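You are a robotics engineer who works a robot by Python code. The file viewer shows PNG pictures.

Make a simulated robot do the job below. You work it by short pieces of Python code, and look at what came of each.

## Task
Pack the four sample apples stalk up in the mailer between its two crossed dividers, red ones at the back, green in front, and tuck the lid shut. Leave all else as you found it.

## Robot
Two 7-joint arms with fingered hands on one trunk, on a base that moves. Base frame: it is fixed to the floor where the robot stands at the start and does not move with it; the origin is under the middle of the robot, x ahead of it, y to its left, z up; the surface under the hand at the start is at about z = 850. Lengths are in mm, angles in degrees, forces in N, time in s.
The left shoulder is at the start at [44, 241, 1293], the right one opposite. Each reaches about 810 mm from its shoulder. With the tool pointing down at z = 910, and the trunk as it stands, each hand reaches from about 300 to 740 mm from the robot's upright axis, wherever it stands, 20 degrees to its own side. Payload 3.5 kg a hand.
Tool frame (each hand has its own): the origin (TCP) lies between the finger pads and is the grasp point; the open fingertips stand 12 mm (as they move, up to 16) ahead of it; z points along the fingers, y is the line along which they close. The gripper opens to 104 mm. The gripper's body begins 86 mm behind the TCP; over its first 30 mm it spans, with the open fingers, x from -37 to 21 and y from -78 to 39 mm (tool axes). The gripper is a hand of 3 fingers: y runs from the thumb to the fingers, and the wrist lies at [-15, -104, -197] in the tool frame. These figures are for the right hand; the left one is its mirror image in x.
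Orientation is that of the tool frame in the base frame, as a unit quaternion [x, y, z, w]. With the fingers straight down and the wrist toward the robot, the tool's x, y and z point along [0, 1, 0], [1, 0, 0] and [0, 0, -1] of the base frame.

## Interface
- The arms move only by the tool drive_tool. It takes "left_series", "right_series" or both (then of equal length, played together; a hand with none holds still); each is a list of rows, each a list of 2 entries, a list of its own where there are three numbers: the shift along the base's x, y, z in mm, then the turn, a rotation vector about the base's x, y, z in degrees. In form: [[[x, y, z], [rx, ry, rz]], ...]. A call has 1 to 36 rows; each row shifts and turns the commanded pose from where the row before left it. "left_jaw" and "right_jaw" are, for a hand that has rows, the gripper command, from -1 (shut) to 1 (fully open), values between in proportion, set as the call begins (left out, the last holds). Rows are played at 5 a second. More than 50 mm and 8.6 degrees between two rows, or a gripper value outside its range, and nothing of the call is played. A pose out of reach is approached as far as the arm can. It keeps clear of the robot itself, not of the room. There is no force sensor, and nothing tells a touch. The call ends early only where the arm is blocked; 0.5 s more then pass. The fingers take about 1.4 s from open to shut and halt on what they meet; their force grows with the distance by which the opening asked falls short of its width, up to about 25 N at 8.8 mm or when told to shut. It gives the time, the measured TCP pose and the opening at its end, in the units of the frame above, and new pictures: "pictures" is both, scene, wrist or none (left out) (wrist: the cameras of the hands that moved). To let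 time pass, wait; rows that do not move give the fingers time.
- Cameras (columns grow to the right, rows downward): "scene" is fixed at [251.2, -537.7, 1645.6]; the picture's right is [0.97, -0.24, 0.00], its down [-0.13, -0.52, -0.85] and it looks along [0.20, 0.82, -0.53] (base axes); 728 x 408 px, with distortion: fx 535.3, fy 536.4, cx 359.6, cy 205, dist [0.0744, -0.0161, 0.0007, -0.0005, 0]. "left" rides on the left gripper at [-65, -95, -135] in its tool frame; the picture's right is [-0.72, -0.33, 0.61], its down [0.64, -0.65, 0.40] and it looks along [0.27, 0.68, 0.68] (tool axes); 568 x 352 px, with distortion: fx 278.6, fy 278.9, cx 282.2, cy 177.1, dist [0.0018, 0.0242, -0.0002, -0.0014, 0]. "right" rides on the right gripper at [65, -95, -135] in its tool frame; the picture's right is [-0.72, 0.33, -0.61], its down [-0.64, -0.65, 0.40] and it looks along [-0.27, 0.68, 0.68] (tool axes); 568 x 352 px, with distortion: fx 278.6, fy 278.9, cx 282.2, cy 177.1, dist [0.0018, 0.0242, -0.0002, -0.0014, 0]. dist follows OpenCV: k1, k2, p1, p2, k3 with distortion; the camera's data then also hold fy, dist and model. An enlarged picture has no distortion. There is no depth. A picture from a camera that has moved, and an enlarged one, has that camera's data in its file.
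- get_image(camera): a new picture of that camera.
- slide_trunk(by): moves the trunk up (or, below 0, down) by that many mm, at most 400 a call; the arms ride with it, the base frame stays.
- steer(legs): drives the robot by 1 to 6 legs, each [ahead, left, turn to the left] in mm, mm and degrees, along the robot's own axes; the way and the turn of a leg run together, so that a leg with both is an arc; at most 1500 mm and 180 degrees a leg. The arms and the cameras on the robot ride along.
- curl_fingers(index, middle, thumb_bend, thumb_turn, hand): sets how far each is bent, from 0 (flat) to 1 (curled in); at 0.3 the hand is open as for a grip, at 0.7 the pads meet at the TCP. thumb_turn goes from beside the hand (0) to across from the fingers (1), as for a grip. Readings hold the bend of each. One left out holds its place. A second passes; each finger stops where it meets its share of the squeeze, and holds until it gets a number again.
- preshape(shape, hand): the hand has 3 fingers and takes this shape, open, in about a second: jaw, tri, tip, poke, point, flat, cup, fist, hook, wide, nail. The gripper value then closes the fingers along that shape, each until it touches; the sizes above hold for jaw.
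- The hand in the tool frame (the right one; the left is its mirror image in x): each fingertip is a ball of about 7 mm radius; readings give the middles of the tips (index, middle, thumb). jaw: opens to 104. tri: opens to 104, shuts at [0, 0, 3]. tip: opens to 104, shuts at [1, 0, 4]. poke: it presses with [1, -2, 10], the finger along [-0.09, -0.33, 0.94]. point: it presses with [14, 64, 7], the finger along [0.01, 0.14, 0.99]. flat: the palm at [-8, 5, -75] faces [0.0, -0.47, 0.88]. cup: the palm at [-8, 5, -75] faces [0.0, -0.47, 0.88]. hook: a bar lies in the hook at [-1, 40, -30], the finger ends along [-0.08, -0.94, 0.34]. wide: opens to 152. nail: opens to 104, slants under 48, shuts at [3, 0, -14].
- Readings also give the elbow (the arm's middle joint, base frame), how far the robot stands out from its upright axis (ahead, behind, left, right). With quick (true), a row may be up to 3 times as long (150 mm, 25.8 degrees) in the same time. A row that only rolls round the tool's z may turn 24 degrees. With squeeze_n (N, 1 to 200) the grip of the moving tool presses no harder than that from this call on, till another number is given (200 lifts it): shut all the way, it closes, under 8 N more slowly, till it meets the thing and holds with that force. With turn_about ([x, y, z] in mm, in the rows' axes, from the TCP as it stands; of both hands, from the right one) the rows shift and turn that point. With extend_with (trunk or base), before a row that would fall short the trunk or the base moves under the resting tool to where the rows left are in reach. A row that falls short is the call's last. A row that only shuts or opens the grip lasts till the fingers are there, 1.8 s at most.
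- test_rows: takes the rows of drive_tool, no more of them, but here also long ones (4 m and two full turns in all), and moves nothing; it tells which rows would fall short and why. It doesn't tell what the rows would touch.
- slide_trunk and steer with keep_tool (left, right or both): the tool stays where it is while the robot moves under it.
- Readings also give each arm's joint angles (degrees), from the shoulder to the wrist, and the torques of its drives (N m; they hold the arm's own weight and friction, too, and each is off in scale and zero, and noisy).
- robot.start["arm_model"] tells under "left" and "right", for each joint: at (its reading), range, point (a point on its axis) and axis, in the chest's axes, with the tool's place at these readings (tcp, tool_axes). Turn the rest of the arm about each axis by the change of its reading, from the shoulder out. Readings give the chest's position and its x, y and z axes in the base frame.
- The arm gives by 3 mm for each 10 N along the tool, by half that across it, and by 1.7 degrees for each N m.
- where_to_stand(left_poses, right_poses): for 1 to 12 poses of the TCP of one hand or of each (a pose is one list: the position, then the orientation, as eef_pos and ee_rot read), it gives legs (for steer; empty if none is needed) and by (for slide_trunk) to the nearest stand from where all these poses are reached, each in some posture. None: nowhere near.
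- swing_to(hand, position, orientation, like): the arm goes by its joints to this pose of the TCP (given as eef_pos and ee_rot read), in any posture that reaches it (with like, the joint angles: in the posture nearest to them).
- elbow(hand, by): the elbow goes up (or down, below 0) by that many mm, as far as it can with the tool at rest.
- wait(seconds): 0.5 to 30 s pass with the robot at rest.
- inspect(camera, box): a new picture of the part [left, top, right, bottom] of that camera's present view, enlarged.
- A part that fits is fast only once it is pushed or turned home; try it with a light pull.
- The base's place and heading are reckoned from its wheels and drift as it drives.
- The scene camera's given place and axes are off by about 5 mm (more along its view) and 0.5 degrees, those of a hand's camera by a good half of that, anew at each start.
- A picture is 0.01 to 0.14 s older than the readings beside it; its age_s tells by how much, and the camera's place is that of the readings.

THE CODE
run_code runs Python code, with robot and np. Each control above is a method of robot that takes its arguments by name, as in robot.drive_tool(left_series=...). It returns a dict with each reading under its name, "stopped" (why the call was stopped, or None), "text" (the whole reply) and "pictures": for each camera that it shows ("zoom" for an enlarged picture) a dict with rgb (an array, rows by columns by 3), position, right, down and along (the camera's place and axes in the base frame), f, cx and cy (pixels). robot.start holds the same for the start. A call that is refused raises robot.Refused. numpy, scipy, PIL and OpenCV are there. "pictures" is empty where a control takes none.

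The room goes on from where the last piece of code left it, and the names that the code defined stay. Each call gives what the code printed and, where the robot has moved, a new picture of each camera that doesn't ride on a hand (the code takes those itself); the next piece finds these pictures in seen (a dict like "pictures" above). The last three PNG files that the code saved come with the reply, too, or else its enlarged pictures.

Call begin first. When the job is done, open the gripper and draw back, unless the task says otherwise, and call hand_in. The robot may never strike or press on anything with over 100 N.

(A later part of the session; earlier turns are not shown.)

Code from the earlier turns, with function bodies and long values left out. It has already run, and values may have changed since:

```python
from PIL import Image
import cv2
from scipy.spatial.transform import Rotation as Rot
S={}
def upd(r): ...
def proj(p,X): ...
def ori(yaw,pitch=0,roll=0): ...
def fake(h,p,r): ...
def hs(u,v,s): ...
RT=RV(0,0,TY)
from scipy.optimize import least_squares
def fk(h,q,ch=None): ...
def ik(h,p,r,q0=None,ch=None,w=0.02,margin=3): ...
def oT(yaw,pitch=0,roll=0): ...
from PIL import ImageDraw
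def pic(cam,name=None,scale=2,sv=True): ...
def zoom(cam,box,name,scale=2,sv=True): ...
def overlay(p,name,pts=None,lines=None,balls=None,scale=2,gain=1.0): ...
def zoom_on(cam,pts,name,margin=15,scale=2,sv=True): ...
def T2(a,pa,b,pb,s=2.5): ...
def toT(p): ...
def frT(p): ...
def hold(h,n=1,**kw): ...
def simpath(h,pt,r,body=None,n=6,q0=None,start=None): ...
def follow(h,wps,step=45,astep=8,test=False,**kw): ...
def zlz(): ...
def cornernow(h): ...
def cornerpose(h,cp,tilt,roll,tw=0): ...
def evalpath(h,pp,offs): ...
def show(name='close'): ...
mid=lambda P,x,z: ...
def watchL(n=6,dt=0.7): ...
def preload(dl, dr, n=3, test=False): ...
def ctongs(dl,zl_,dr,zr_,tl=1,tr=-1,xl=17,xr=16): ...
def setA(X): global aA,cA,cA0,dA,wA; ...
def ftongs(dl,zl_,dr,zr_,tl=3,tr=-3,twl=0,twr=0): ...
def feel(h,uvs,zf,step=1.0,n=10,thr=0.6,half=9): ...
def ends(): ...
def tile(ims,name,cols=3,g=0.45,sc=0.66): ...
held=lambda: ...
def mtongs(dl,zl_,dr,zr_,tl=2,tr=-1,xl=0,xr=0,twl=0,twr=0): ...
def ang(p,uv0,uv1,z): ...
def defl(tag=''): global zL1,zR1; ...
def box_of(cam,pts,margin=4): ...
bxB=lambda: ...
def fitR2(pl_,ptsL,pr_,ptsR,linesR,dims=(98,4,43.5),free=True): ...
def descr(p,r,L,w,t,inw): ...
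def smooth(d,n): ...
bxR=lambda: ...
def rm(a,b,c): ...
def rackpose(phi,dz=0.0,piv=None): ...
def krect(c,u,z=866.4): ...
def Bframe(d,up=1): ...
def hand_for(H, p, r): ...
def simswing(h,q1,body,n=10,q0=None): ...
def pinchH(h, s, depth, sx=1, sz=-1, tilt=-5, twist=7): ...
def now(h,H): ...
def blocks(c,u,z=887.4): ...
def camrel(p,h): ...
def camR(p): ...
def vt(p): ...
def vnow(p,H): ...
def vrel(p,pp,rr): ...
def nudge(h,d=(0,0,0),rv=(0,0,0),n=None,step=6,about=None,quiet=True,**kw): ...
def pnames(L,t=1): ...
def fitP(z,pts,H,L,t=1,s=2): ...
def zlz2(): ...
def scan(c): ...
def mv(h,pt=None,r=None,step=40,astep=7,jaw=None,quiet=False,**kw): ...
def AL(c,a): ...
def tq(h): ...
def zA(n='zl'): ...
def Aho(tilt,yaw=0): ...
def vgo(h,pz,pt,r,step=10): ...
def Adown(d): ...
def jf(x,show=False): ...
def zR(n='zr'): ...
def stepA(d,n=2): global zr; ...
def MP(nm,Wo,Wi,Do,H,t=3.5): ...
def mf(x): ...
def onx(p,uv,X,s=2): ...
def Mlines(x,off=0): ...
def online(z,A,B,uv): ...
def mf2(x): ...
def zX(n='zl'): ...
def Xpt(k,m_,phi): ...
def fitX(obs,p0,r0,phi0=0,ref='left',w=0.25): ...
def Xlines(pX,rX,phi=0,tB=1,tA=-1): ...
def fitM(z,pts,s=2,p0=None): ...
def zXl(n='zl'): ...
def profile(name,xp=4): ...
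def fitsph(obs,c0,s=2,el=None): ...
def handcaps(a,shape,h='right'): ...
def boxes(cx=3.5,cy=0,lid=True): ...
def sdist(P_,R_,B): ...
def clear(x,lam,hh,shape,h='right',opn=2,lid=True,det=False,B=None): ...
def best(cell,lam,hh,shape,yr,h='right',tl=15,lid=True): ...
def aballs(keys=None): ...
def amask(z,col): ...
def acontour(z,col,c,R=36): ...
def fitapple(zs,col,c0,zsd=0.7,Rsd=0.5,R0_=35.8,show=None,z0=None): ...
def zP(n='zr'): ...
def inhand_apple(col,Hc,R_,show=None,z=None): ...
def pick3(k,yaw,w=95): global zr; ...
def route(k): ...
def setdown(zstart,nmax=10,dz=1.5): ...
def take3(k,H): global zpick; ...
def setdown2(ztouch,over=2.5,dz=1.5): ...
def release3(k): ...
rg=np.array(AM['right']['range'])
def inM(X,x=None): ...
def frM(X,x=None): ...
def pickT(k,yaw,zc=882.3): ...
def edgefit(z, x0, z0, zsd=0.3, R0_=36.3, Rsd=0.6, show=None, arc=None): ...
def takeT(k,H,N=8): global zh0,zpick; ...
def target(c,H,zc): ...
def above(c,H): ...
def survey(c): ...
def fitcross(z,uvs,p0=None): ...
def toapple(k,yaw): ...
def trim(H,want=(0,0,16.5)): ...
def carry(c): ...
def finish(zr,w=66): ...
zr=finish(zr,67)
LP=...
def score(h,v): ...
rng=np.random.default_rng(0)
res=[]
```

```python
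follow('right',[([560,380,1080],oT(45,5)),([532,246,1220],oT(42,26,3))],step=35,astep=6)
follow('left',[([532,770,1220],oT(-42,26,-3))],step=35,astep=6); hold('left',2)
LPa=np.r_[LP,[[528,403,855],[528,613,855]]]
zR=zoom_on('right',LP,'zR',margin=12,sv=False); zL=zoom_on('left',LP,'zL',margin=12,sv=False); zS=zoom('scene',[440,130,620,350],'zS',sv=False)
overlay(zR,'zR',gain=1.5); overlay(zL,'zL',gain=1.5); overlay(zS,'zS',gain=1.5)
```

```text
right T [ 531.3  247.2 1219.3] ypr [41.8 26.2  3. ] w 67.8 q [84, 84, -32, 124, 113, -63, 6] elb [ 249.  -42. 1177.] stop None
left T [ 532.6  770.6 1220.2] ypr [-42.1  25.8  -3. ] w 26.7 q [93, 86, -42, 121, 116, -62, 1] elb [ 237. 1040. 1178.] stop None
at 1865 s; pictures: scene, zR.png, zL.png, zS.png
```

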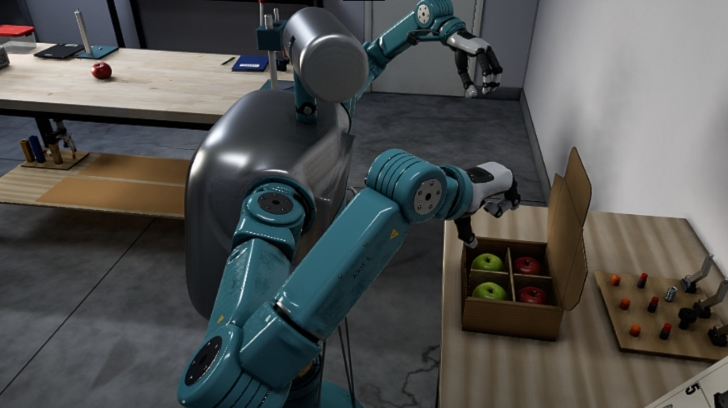

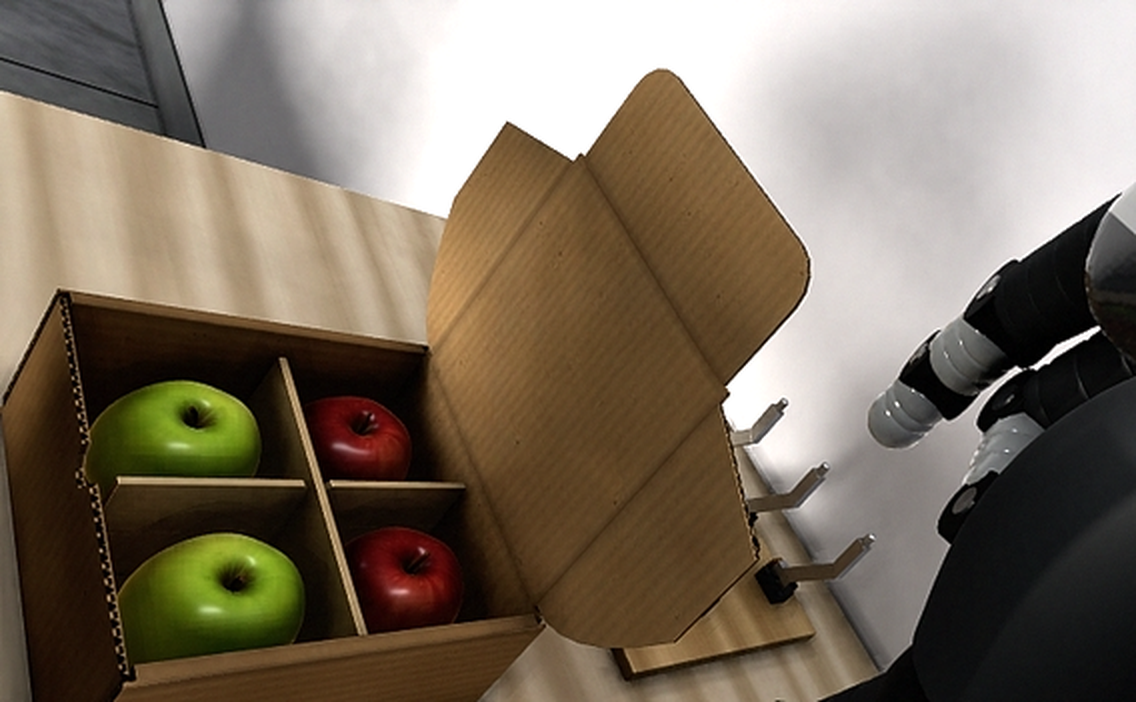

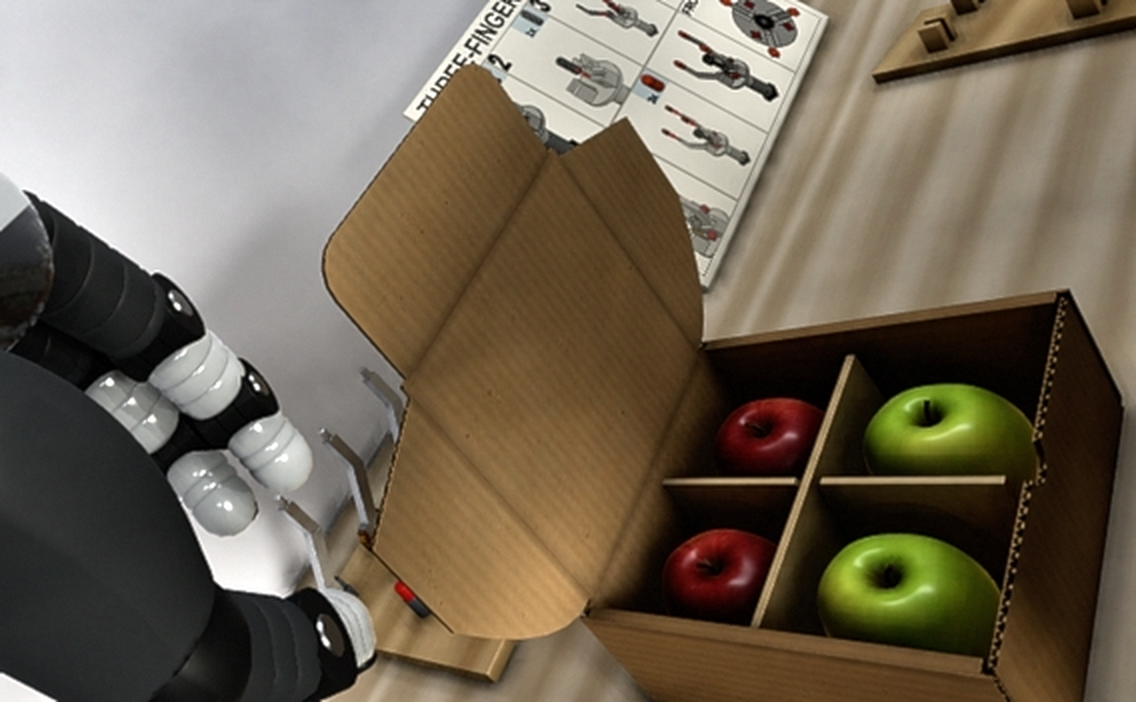

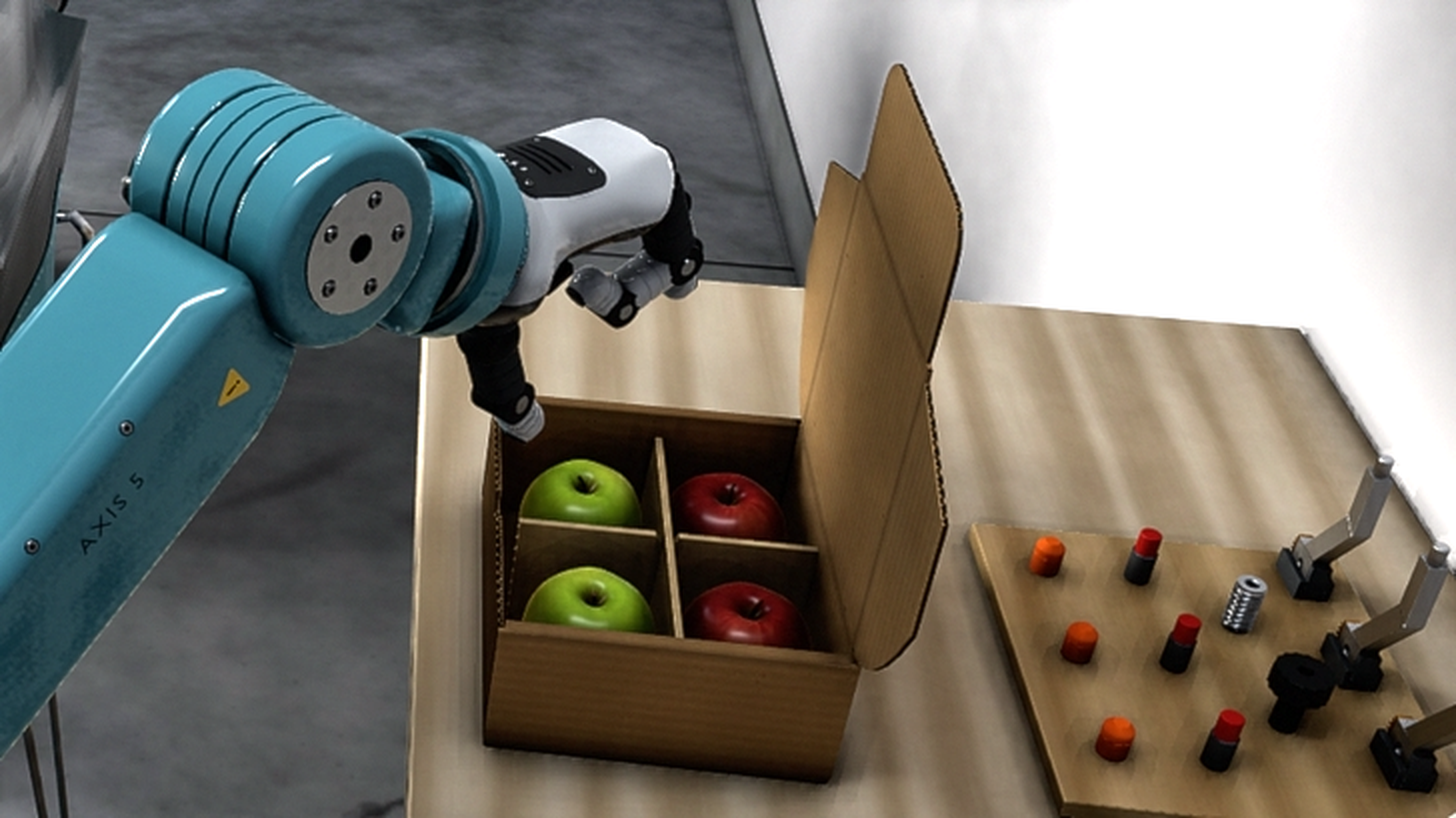

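```python
pr_={'Lw tip':((507,122),(372,549)),'Lw root':((574,162),(409,399)),'lid TL':((582,155),(402,386)),'lid TR':((729,394),(556,152)),'Rw root':((720,403),(562,155)),'Rw tip':((755,560),(626,118)),'Rw low':((677,643),(680,197)),'Lw low':((455,200),(450,632)),'hingeL':((428,350),(589,600)),'hingeR':((536,603),(703,345)),'flot':((58,290),(996,672)),'frot':((123,686),(1070,290)),'Al':((283,359),(756,626)),'Ar':((363,635),(851,356))}
for k,(a,b) in pr_.items():
    X=T2(zR,a,zL,b,2); X=X[0] if isinstance(X,tuple) else X; print(k,inM(X).round(1))
```

```text
Lw tip [ 87.9 165.2 223.6]
Lw root [ 89.   93.7 249. ]
lid TL [ 89.1  91.6 256.1]
lid TR [ 88.7 -96.5 254.6]
Rw root [ 86.9 -97.7 249.9]
Rw tip [  88.7 -169.4  222.4]
Rw low [  89.7 -170.4  156.3]
Lw low [ 89.4 166.  157.8]
hingeL [85.  95.7 86.8]
hingeR [ 83.5 -98.2  88.7]
flot [-91.8 102.1  83.8]
frot [ -90.7 -108.6   81.6]
Al [ 6.1 88.1 70.3]
Ar [  4.3 -92.8  69.4]
at 1865 s; pictures: none, as the robot has not moved
```

```python
def rectM(z,xp=88,s=3):
    Y,Z=np.meshgrid(np.arange(180,-180,-1/s),np.arange(345,60,-1/s)); X=frM(np.c_[np.full(Y.size,xp),Y.ravel(),Z.ravel()]); uv=proj(z,X).astype(np.float32)
    im=cv2.remap(np.clip(z['rgb']*1.5,0,255).astype(np.uint8),uv[:,0].reshape(Y.shape),uv[:,1].reshape(Y.shape),cv2.INTER_CUBIC); im=Image.fromarray(im); d=ImageDraw.Draw(im)
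    for y in range(-160,180,20):
        for zz in range(80,345,20):
            u,v=(180-y)*s,(345-zz)*s; d.line([u-2,v,u+2,v],fill=(0,255,255)); d.line([u,v-2,u,v+2],fill=(0,255,255))
    for y in range(-160,180,20): d.text(((180-y)*s,2),str(y),fill=(255,0,0))
    for zz in range(80,345,20): d.text((2,(345-zz)*s),str(zz),fill=(255,0,0))
    return im
rectM(zR,87).save('rR.png'); rectM(zL,87).save('rL.png')
```

```text
at 1865 s; pictures: rR.png, rL.png
```

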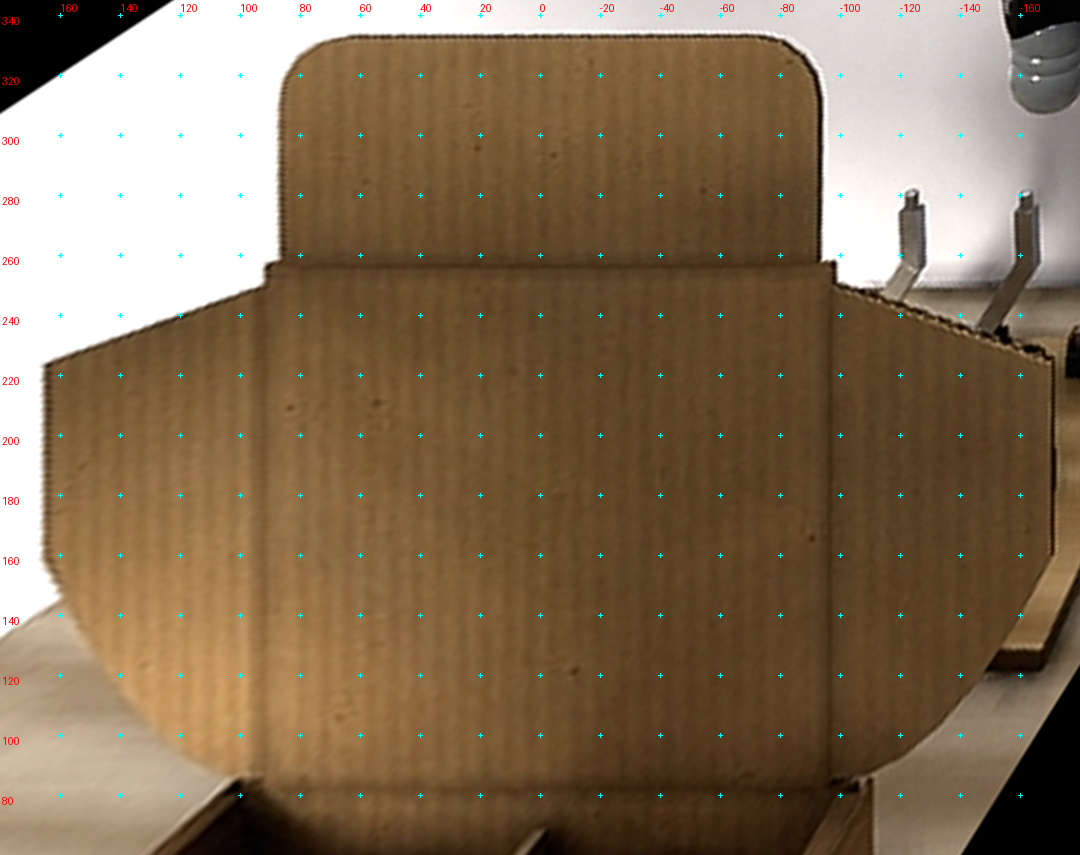

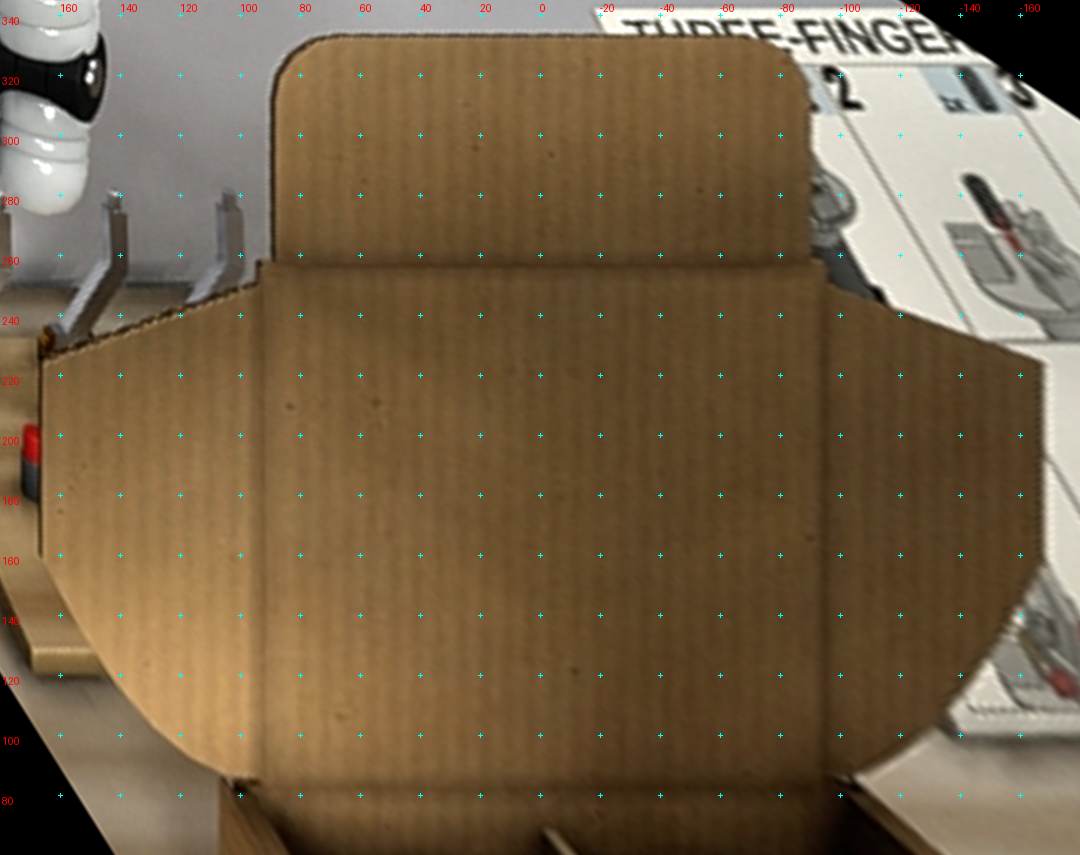

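```python
HX,HZ,LL,WY,FL=87.,82.5,173.,94.,76.
WOUT=np.array([(0,3),(10,4),(26,13),(46,33),(62,56),(73,77),(73,141),(0,167)],float)
def lidax(th):
    t=np.radians(th); return np.array([-np.sin(t),0,np.cos(t)]),np.array([-np.cos(t),0,-np.sin(t)])   # along lid, inward normal
def lidpt(th,s,y,n=0):
    a,m=lidax(th); return np.array([HX,0,HZ])+s*a+n*m+[0,y,0]
def wingax(th,ph,sg):
    a,m=lidax(th); p=np.radians(ph); e=np.array([0,sg,0.]); return np.cos(p)*e+np.sin(p)*m, np.sin(p)*e-np.cos(p)*m   # along wing, outer normal
def wingpt(th,ph,sg,w,s,n=0):
    u,no=wingax(th,ph,sg); return lidpt(th,s,sg*WY)+w*u+n*no
def flapax(th,ps): a,m=lidax(th+ps); return a,-m
def flappt(th,ps,w,y,n=0):
    a,no=flapax(th,ps); return lidpt(th,LL,y)+w*a+n*no
def Llines(th,pl,pr,ps):
    L=[[lidpt(th,s,y) for s,y in ((0,WY),(LL,WY),(LL,-WY),(0,-WY),(0,WY))]]
    L+=[[wingpt(th,p,sg,w,s) for w,s in WOUT] for p,sg in ((pl,1),(pr,-1))]
    L+=[[flappt(th,ps,w,y) for w,y in ((0,90),(55,90),(70,84),(76,69),(76,-69),(70,-84),(55,-90),(0,-90))]]
    return [frM(np.array(l)) for l in L]
for h in ('right','left'):
    upd(robot.preshape(shape='point',hand=h)); print(h,S[h+'_fingertips'],S[h+'_bend'])
SG={'left':1,'right':-1}
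def lean(n,deg):
    n=np.array([n[0],n[1],0.]); ax=np.cross([0,0,1.],n); return Rot.from_rotvec(ax/np.linalg.norm(ax)*deg,degrees=True)
def fing(h,tipM,R):  # R in T
    tp=np.array(TIPP[h]); return frM(tipM)-R.apply(tp),RT*R
TIPP={'right':[14,63,0],'left':[-14,63,0]}
for h in ('right','left'):
    sg=SG[h]; q=np.array(S[h+'_joint angles'])
    for ph in (0,45,90,130,150):
        u,no=wingax(0,ph,sg); R=lean(no,10)*ori(-sg*80); p,r=fing(h,wingpt(0,ph,sg,58,95,9),R); q,e=ik(h,frT(p),r,q); print(h,ph,p.round(),q.round(),round(e,1),toT(fk(h,q)[2])[3].round())
```

```text
right [[13.8, 64.9, -1.2], [-10.0, -8.3, -51.9], [18.0, 33.7, -28.4]] [0.27, 0.96, 1.0, 0.61]
left [[-14.4, 64.5, -1.7], [8.4, -7.6, -55.2], [-19.5, 33.5, -26.0]] [0.27, 0.98, 0.98, 0.62]
right 0 [ 715.  291. 1031.] [ 94.  26. -58.  45. 101. -98. -55.] 0.0 [ 478.  148. 1155.]
right 45 [ 671.  302. 1023.] [ 83.  39. -52.  72. 107. -89. -45.] 0.0 [ 441.   88. 1113.]
right 90 [ 649.  341. 1020.] [ 77.  43. -50.  89. 104. -78. -39.] 0.0 [ 422.   69. 1094.]
right 130 [ 657.  380. 1023.] [ 79.  40. -53.  94.  96. -73. -34.] 0.0 [ 434.   84. 1096.]
right 150 [ 670.  395. 1026.] [ 82.  37. -55.  92.  92. -73. -33.] 0.0 [ 447.  100. 1103.]
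left 0 [ 717.  724. 1031.] [ 97.  27. -63.  41. 105. -97. -59.] 0.1 [ 475.  853. 1165.]
left 45 [ 673.  713. 1023.] [ 87.  41. -59.  69. 111. -88. -49.] 0.0 [ 435.  920. 1127.]
left 90 [ 650.  674. 1020.] [ 81.  46. -56.  88. 109. -76. -43.] 0.0 [ 414.  942. 1110.]
left 130 [ 658.  635. 1023.] [ 82.  43. -58.  93. 101. -70. -37.] 0.0 [ 425.  929. 1111.]
left 150 [ 671.  620. 1026.] [ 85.  39. -60.  91.  97. -70. -36.] 0.0 [ 438.  914. 1117.]
at 1868 s; pictures: scene
```

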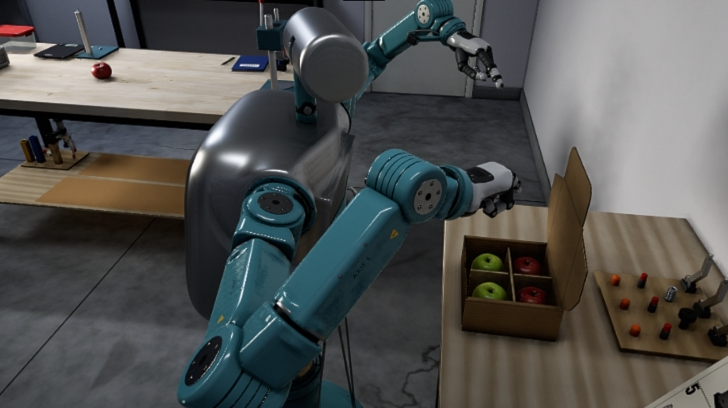

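```python
TIPP={'right':[14,64.7,-1.3],'left':[-14,64.7,-1.3]}
def wpose(h,ph,th=0,w=56,s=100,n=9,yaw=80,ln=10):
    sg=SG[h]; u,no=wingax(th,ph,sg); R=lean(wingax(0,ph,sg)[1],ln)*ori(-sg*yaw); return fing(h,wingpt(th,ph,sg,w,s,n),R)
p,r=wpose('right',0,n=18)
follow('right',[([640,260,1180],oT(65,10)),(p+[0,-8,100],r)],step=30,astep=6)
mv('right',p,r,step=15); hold('right',2)
def look(state=None,nm=''):
    global zL,zR,zS
    zL=zoom_on('left',LP,'zL',margin=12,sv=False); zS=zoom('scene',[440,130,620,350],'zS',sv=False); pr=pic('right','pr',sv=False)
    L=Llines(*state) if state is not None else None
    overlay(zL,'zL',lines=L,gain=1.5); overlay(pr,'pr',gain=1.5); overlay(zS,'zS',gain=1.5,scale=1.3)
look((0,0,0,0))
```

```text
!! ['right hand out of reach, approached as far as the arm can: row 9 (row 9: the arm is stretched; short by 6.0 mm and 1.0 degrees)'] None
right T [ 718.5  279.7 1137.9] ypr [79.3 -0.9  9.6] w 0.0 q [111, 16, -56, 18, 97, -109, -62] elb [ 482.  197. 1242.] stop None
right T [ 725.4  290.4 1033.2] ypr [80.1 -1.9  9.3] w 0.0 q [96, 23, -56, 38, 98, -99, -58] elb [ 485.  165. 1163.] stop None
at 1873 s; pictures: scene, zL.png, pr.png, zS.png
```

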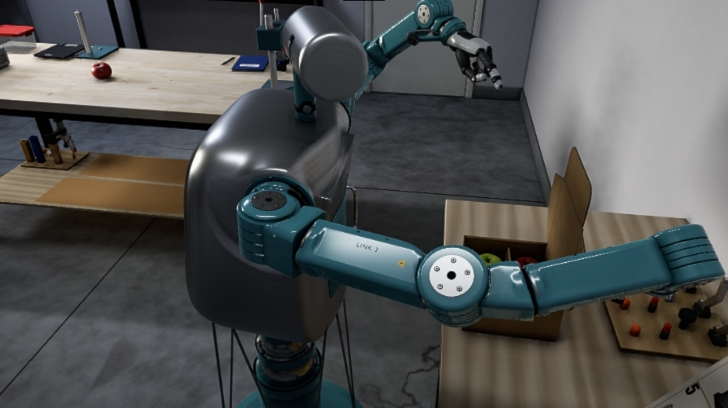

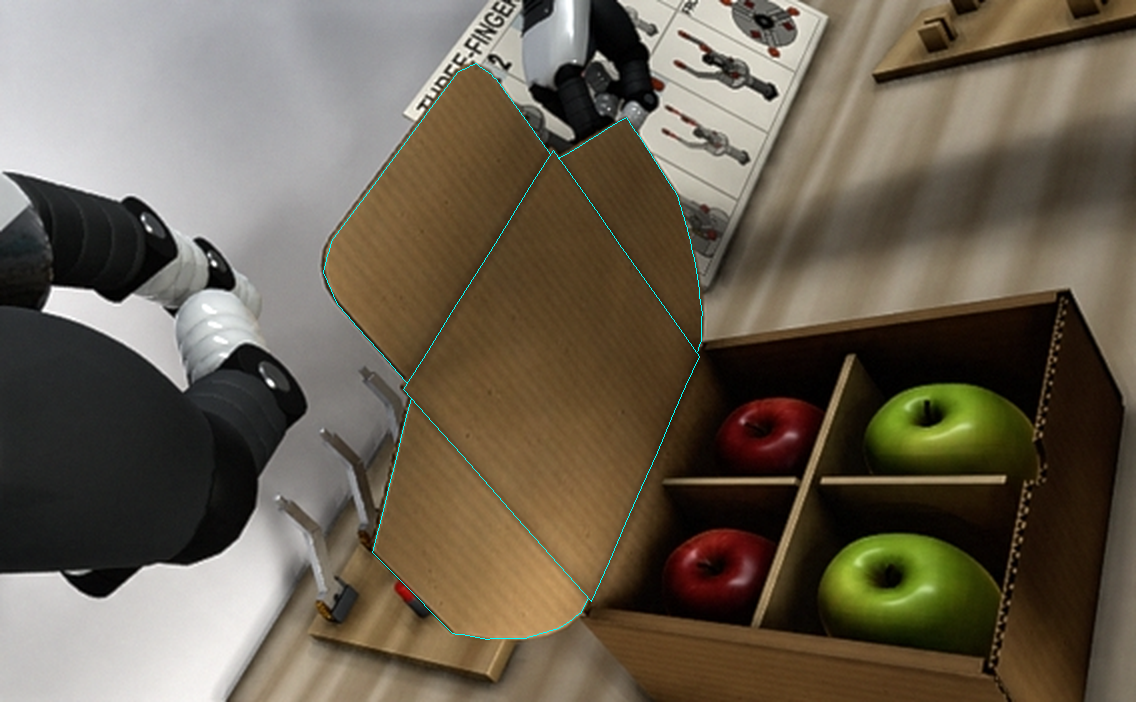

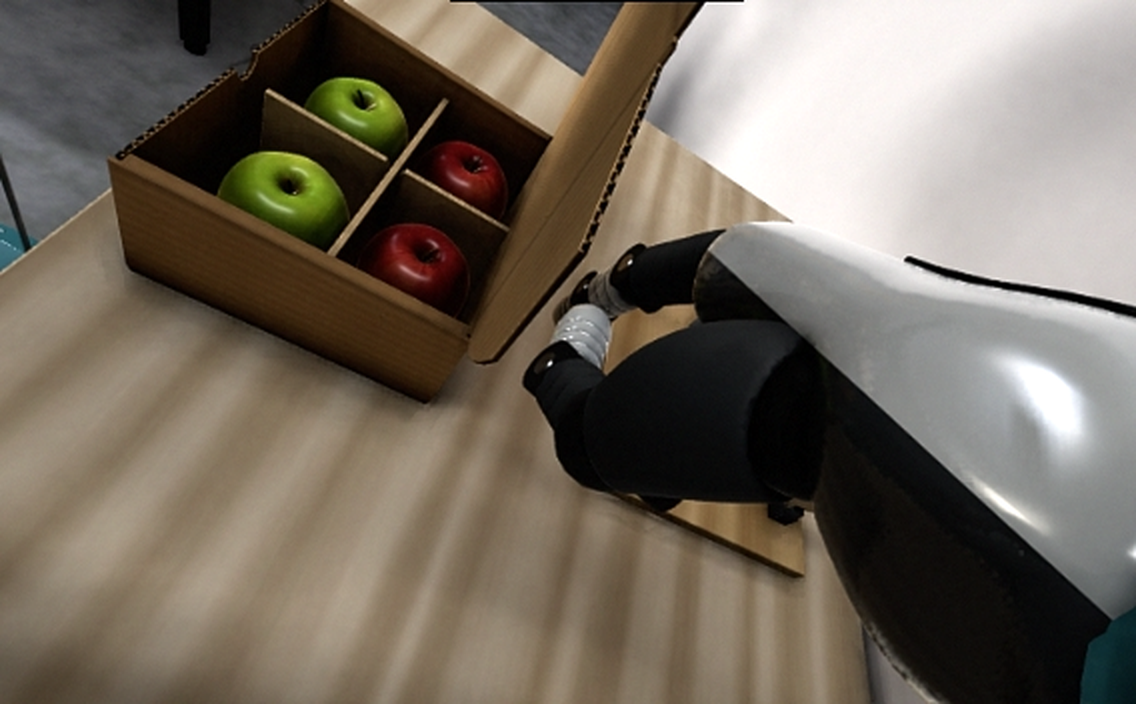

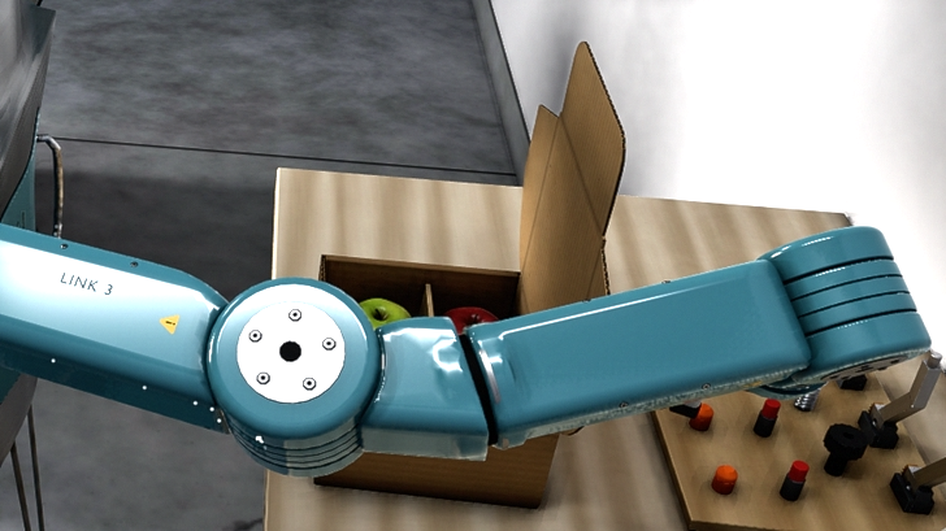

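```python
def arc(h,phs,step=10,**kw):
    return follow(h,[wpose(h,ph,**kw) for ph in phs],step=step,astep=4)
arc('right',[0,12,25],step=6); hold('right',2); look((0,0,25,0))
```

```text
right T [ 690.7  293.6 1030.3] ypr [79.5  2.6 10.1] w 96.2 q [87, 33, -52, 60, 103, -96, -48] elb [ 461.  114. 1129.] stop None
at 1876 s; pictures: scene, zL.png, pr.png, zS.png
```

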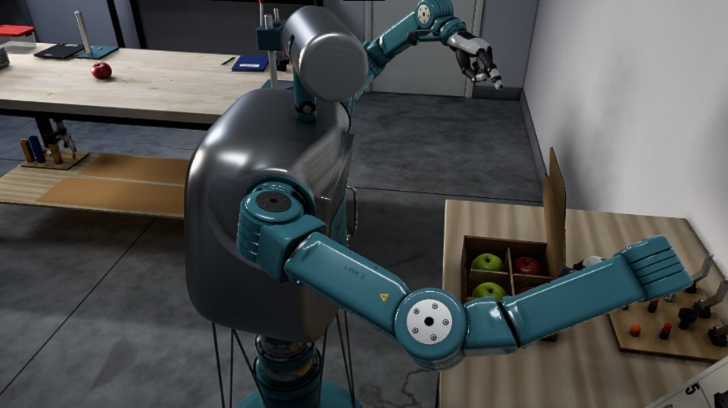

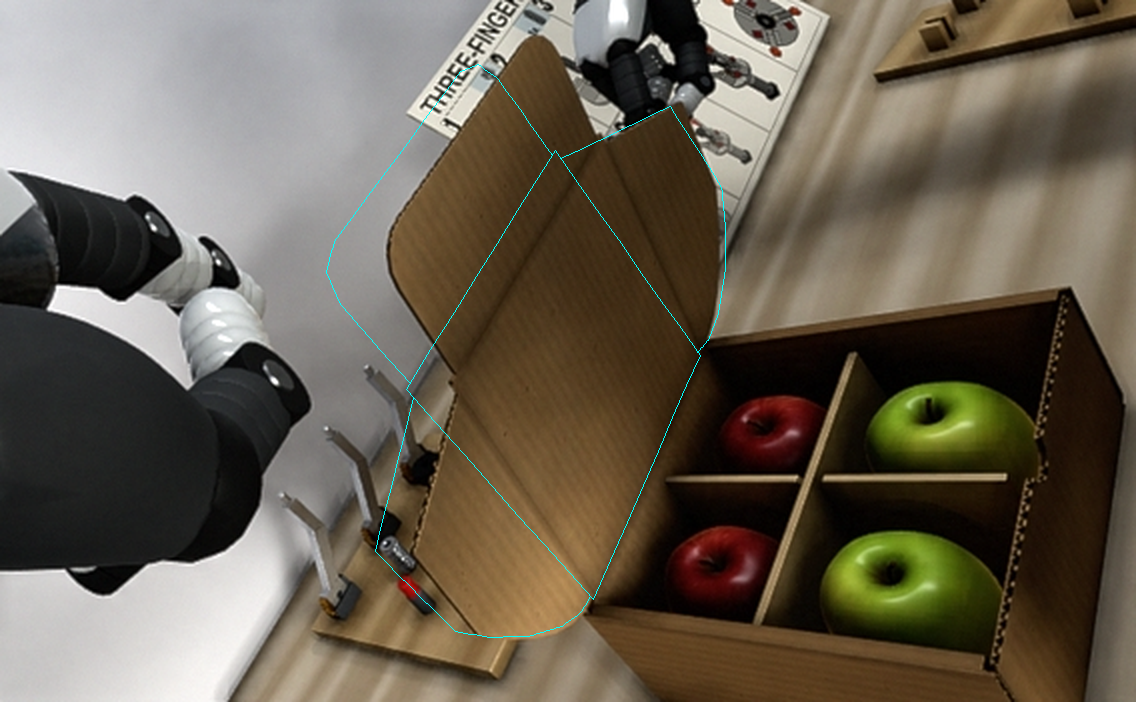

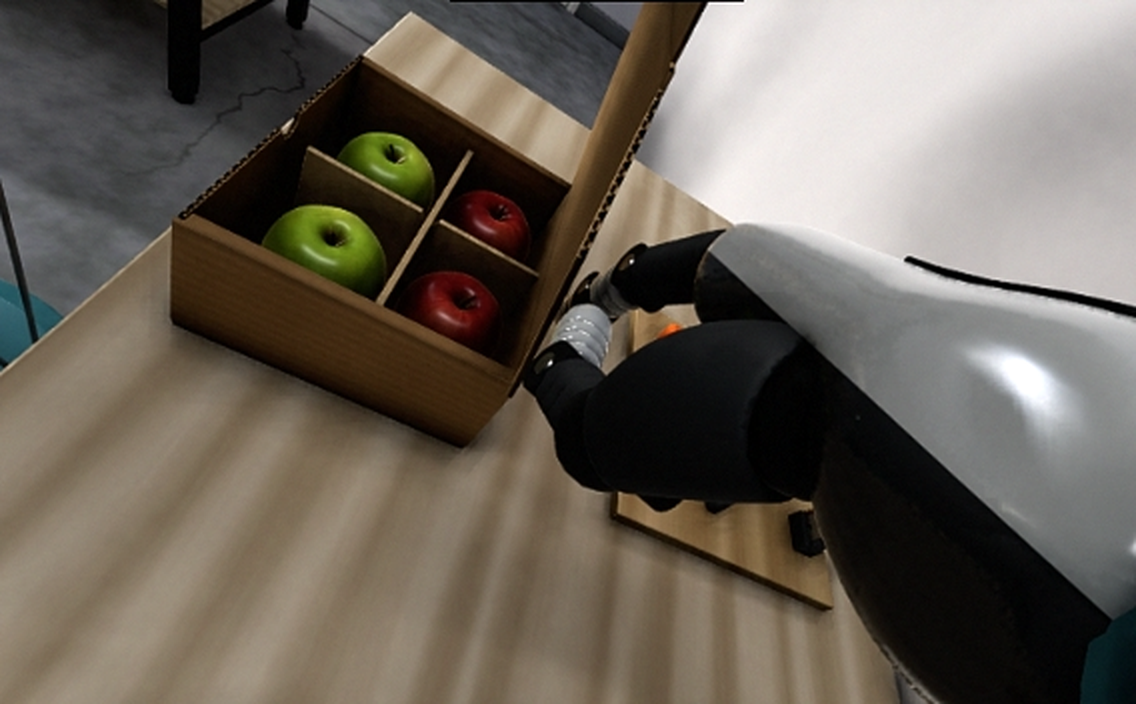

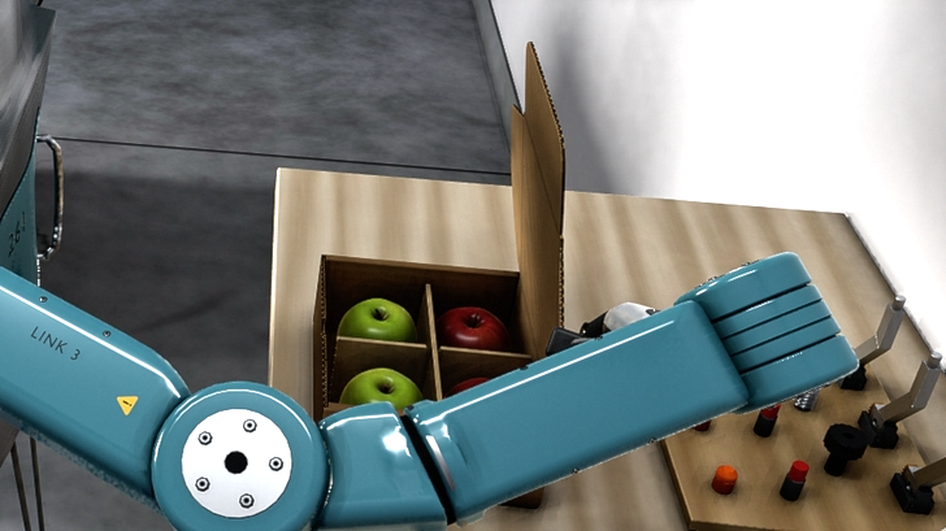

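```python
KP={'Ltip':lambda x:wingpt(x[0],x[1],1,73,141),'Llow':lambda x:wingpt(x[0],x[1],1,73,77),'Rtip':lambda x:wingpt(x[0],x[2],-1,73,141),'Rlow':lambda x:wingpt(x[0],x[2],-1,73,77),
    'TL':lambda x:lidpt(x[0],LL+1,WY),'TR':lambda x:lidpt(x[0],LL+1,-WY),'FL':lambda x:flappt(x[0],x[3],70,84),'FR':lambda x:flappt(x[0],x[3],70,-84)}
def fitlid(obs,x0):
    x0=np.array(x0,float)
    def f(x): return np.r_[np.concatenate([proj(z,frM(KP[k](x)))[0]-hs(*uv,2) for z,d in obs for k,uv in d.items()]),0.002*(x-x0)]
    s=least_squares(f,x0); print('lid th,phL,phR,psi',s.x.round(1),'rms',np.std(s.fun).round(2)); return s.x
fitlid([(zL,dict(Ltip=(413,552),Rtip=(680,103),TL=(449,382),TR=(601,137),FL=(388,255),FR=(537,37)))],[10,0,0,0])
arc('right',[12,0],step=6); mv('right',*wpose('right',0,n=16),step=6); hold('right',3); look((0,0,0,0))
```

```text
lid th,phL,phR,psi [ 9.5 -0.2  8.  -0.7] rms 1.06
right T [ 712.6  290.7 1035.1] ypr [80.2 -1.7  9.7] w 0.0 q [93, 27, -55, 47, 99, -99, -54] elb [ 477.  146. 1154.] stop None
right T [ 723.4  292.1 1033.9] ypr [80.2 -1.7  9.8] w 0.0 q [95, 24, -55, 40, 98, -99, -58] elb [ 480.  161. 1161.] stop None
at 1879 s; pictures: scene, zL.png, pr.png, zS.png
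```

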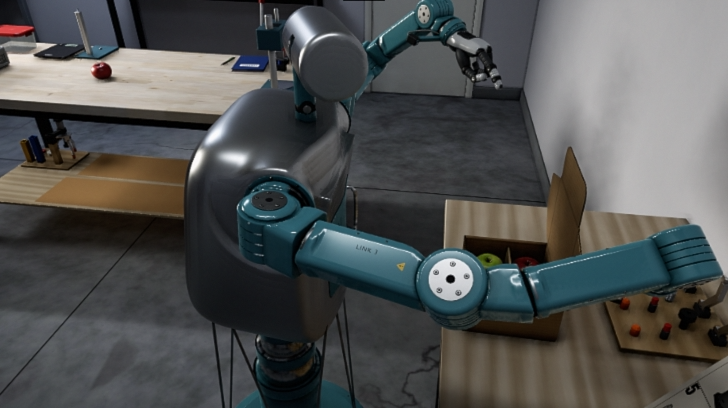

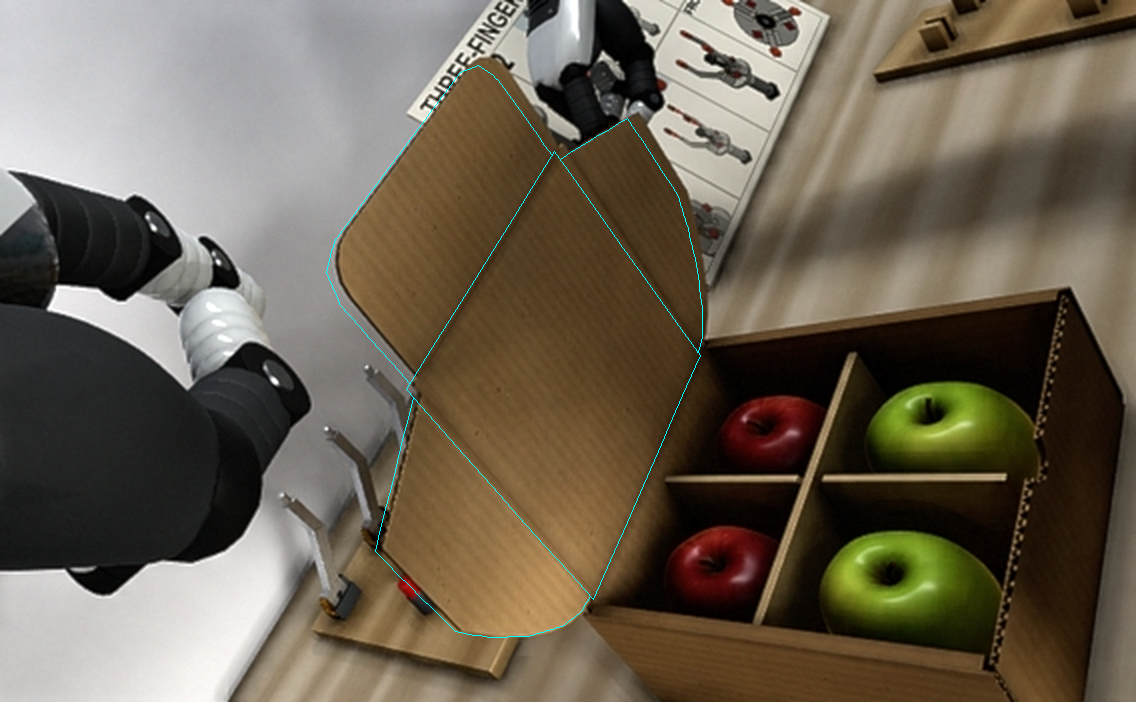

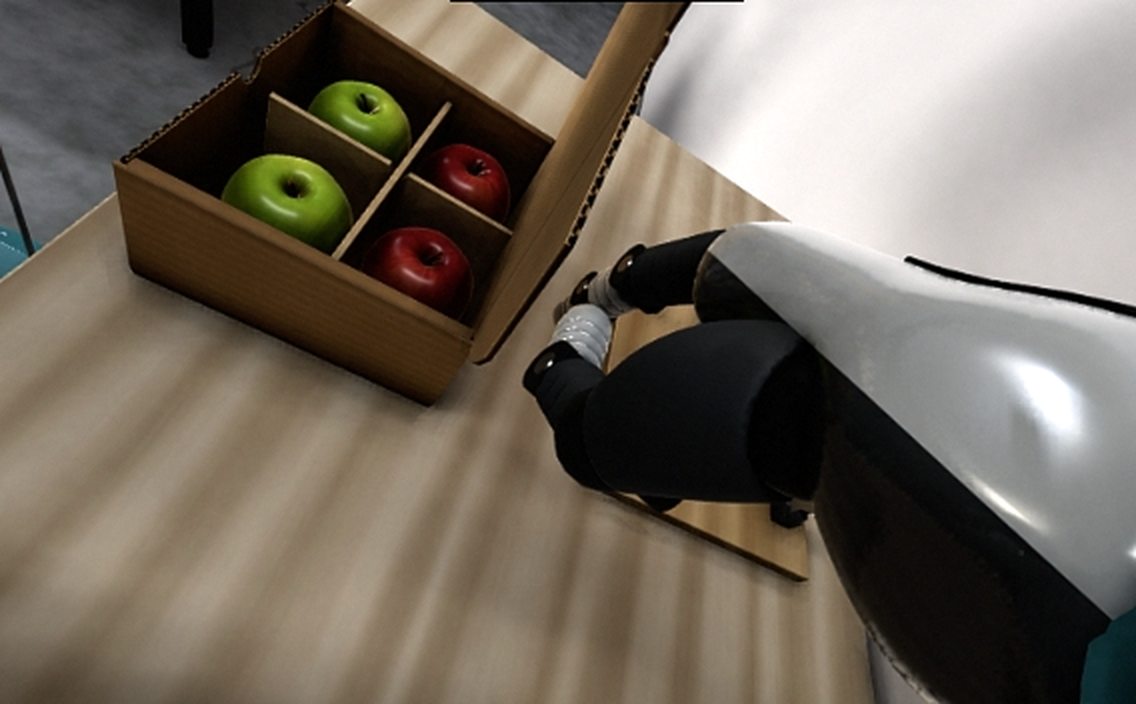

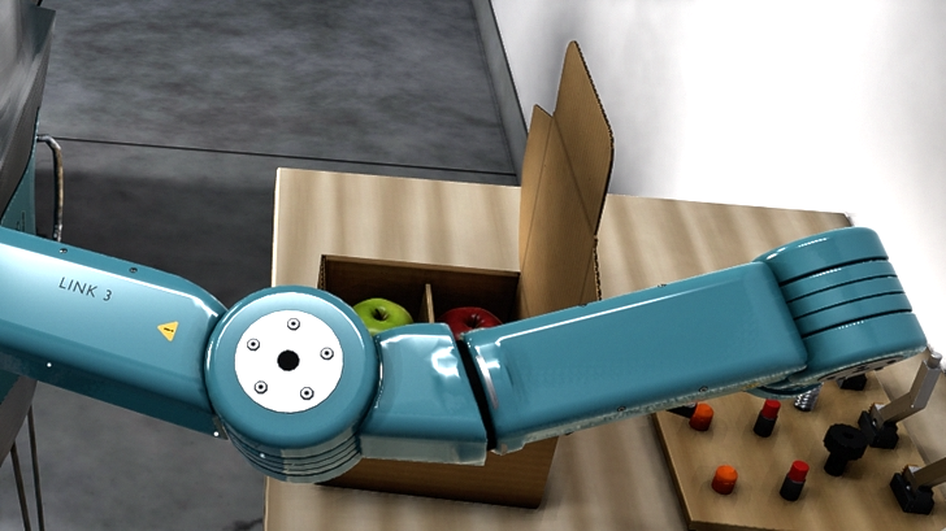

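```python
def stoppose(h,n,th=0,y=55,s=150,yaw=25,pit=22):
    sg=SG[h]; return fing(h,lidpt(th,s,sg*y,n),ori(-sg*yaw,pit))
p,r=stoppose('left',50); simpath('left',p,r,n=3); p2,r2=stoppose('left',9)
follow('left',[([560,680,1130],oT(-35,24)),(p,r)],step=30,astep=6); mv('left',*stoppose('left',12),step=8); hold('left',2)
def look(state=None,g=1.5):
    global zL,zR,zS
    zL=pic('left','zL',sv=False); zS=zoom('scene',[440,130,620,350],'zS',sv=False); zR=pic('right','zR',sv=False)
    L=Llines(*state) if state is not None else None
    overlay(zL,'zL',lines=L,gain=g); overlay(zR,'zR',lines=L,gain=g); overlay(zS,'zS',gain=g,scale=1.3)
look((1.5,0,1,0))
```

```text
[89, 78, -46, 132, 91, -58, 24] 0.0 elb [ 278. 1032. 1172.] wr [ 429.  836. 1303.] 
[86, 64, -53, 138, 64, -65, 45] 0.0 elb [ 346. 1002. 1148.] wr [ 443.  762. 1254.] 
[82, 47, -62, 136, 42, -77, 58] 0.0 elb [ 410.  947. 1114.] wr [ 458.  686. 1204.] 
left T [ 605.2  599.6 1060.4] ypr [-25.1  21.7   0.2] w 0.1 q [84, 48, -64, 136, 43, -76, 59] elb [ 411.  952. 1119.] stop None
left T [ 644.7  600.6 1061.4] ypr [-25.3  22.3   0.1] w 0.1 q [84, 46, -65, 128, 43, -70, 54] elb [ 417.  940. 1118.] stop None
at 1883 s; pictures: scene, zL.png, zR.png, zS.png
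```

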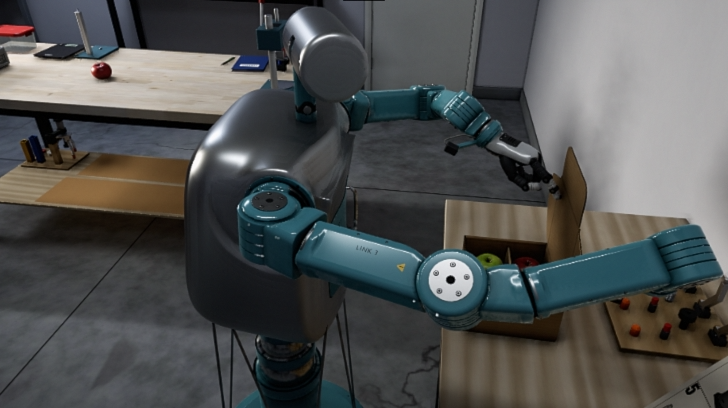

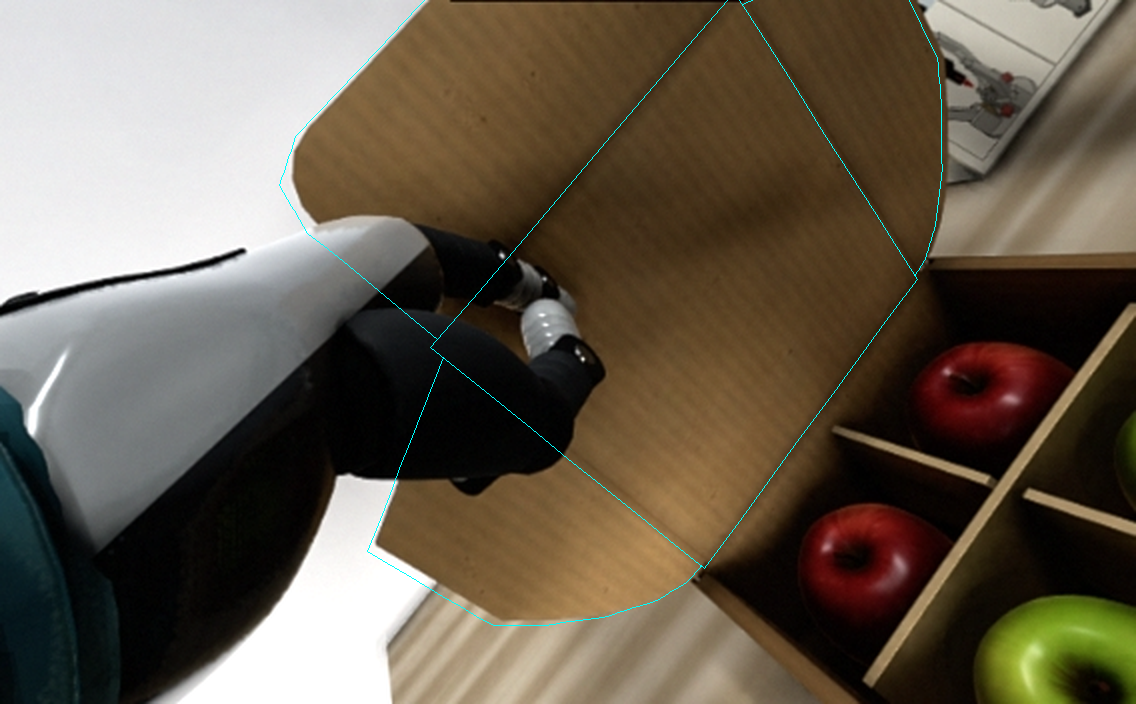

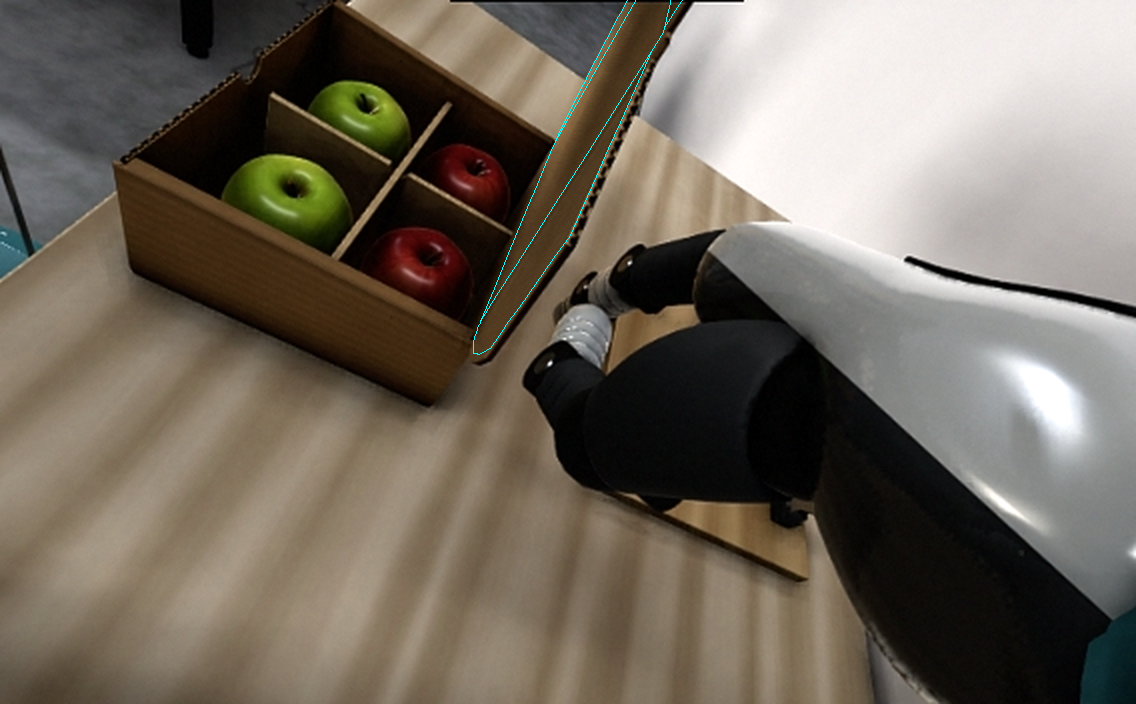

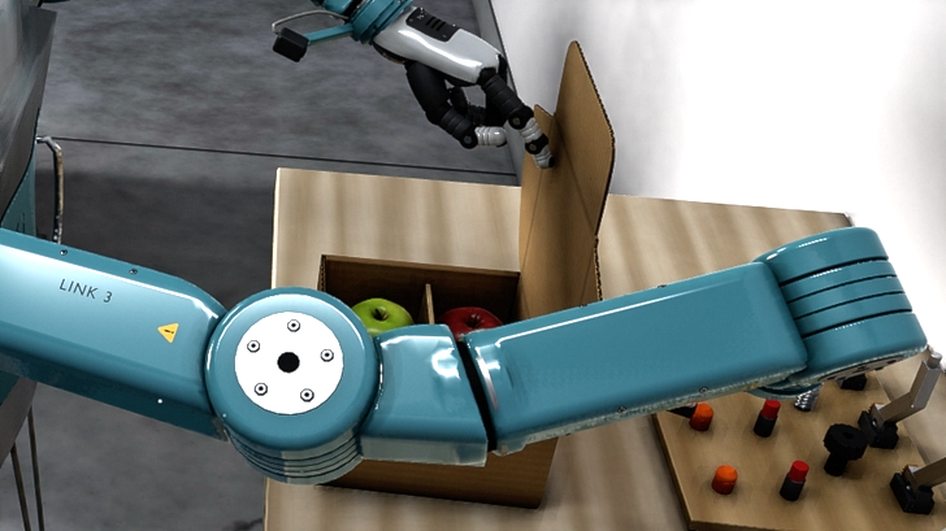

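```python
arc('right',[0,15,30,45,60,75,90],step=8,th=1.5); hold('right',2); look((1.5,0,90,0))
```

```text
right T [ 647.2  338.5 1022.2] ypr [80.   9.6  1.8] w 96.1 q [76, 43, -48, 90, 103, -80, -39] elb [ 422.   69. 1092.] stop None
at 1887 s; pictures: scene, zL.png, zR.png, zS.png
```

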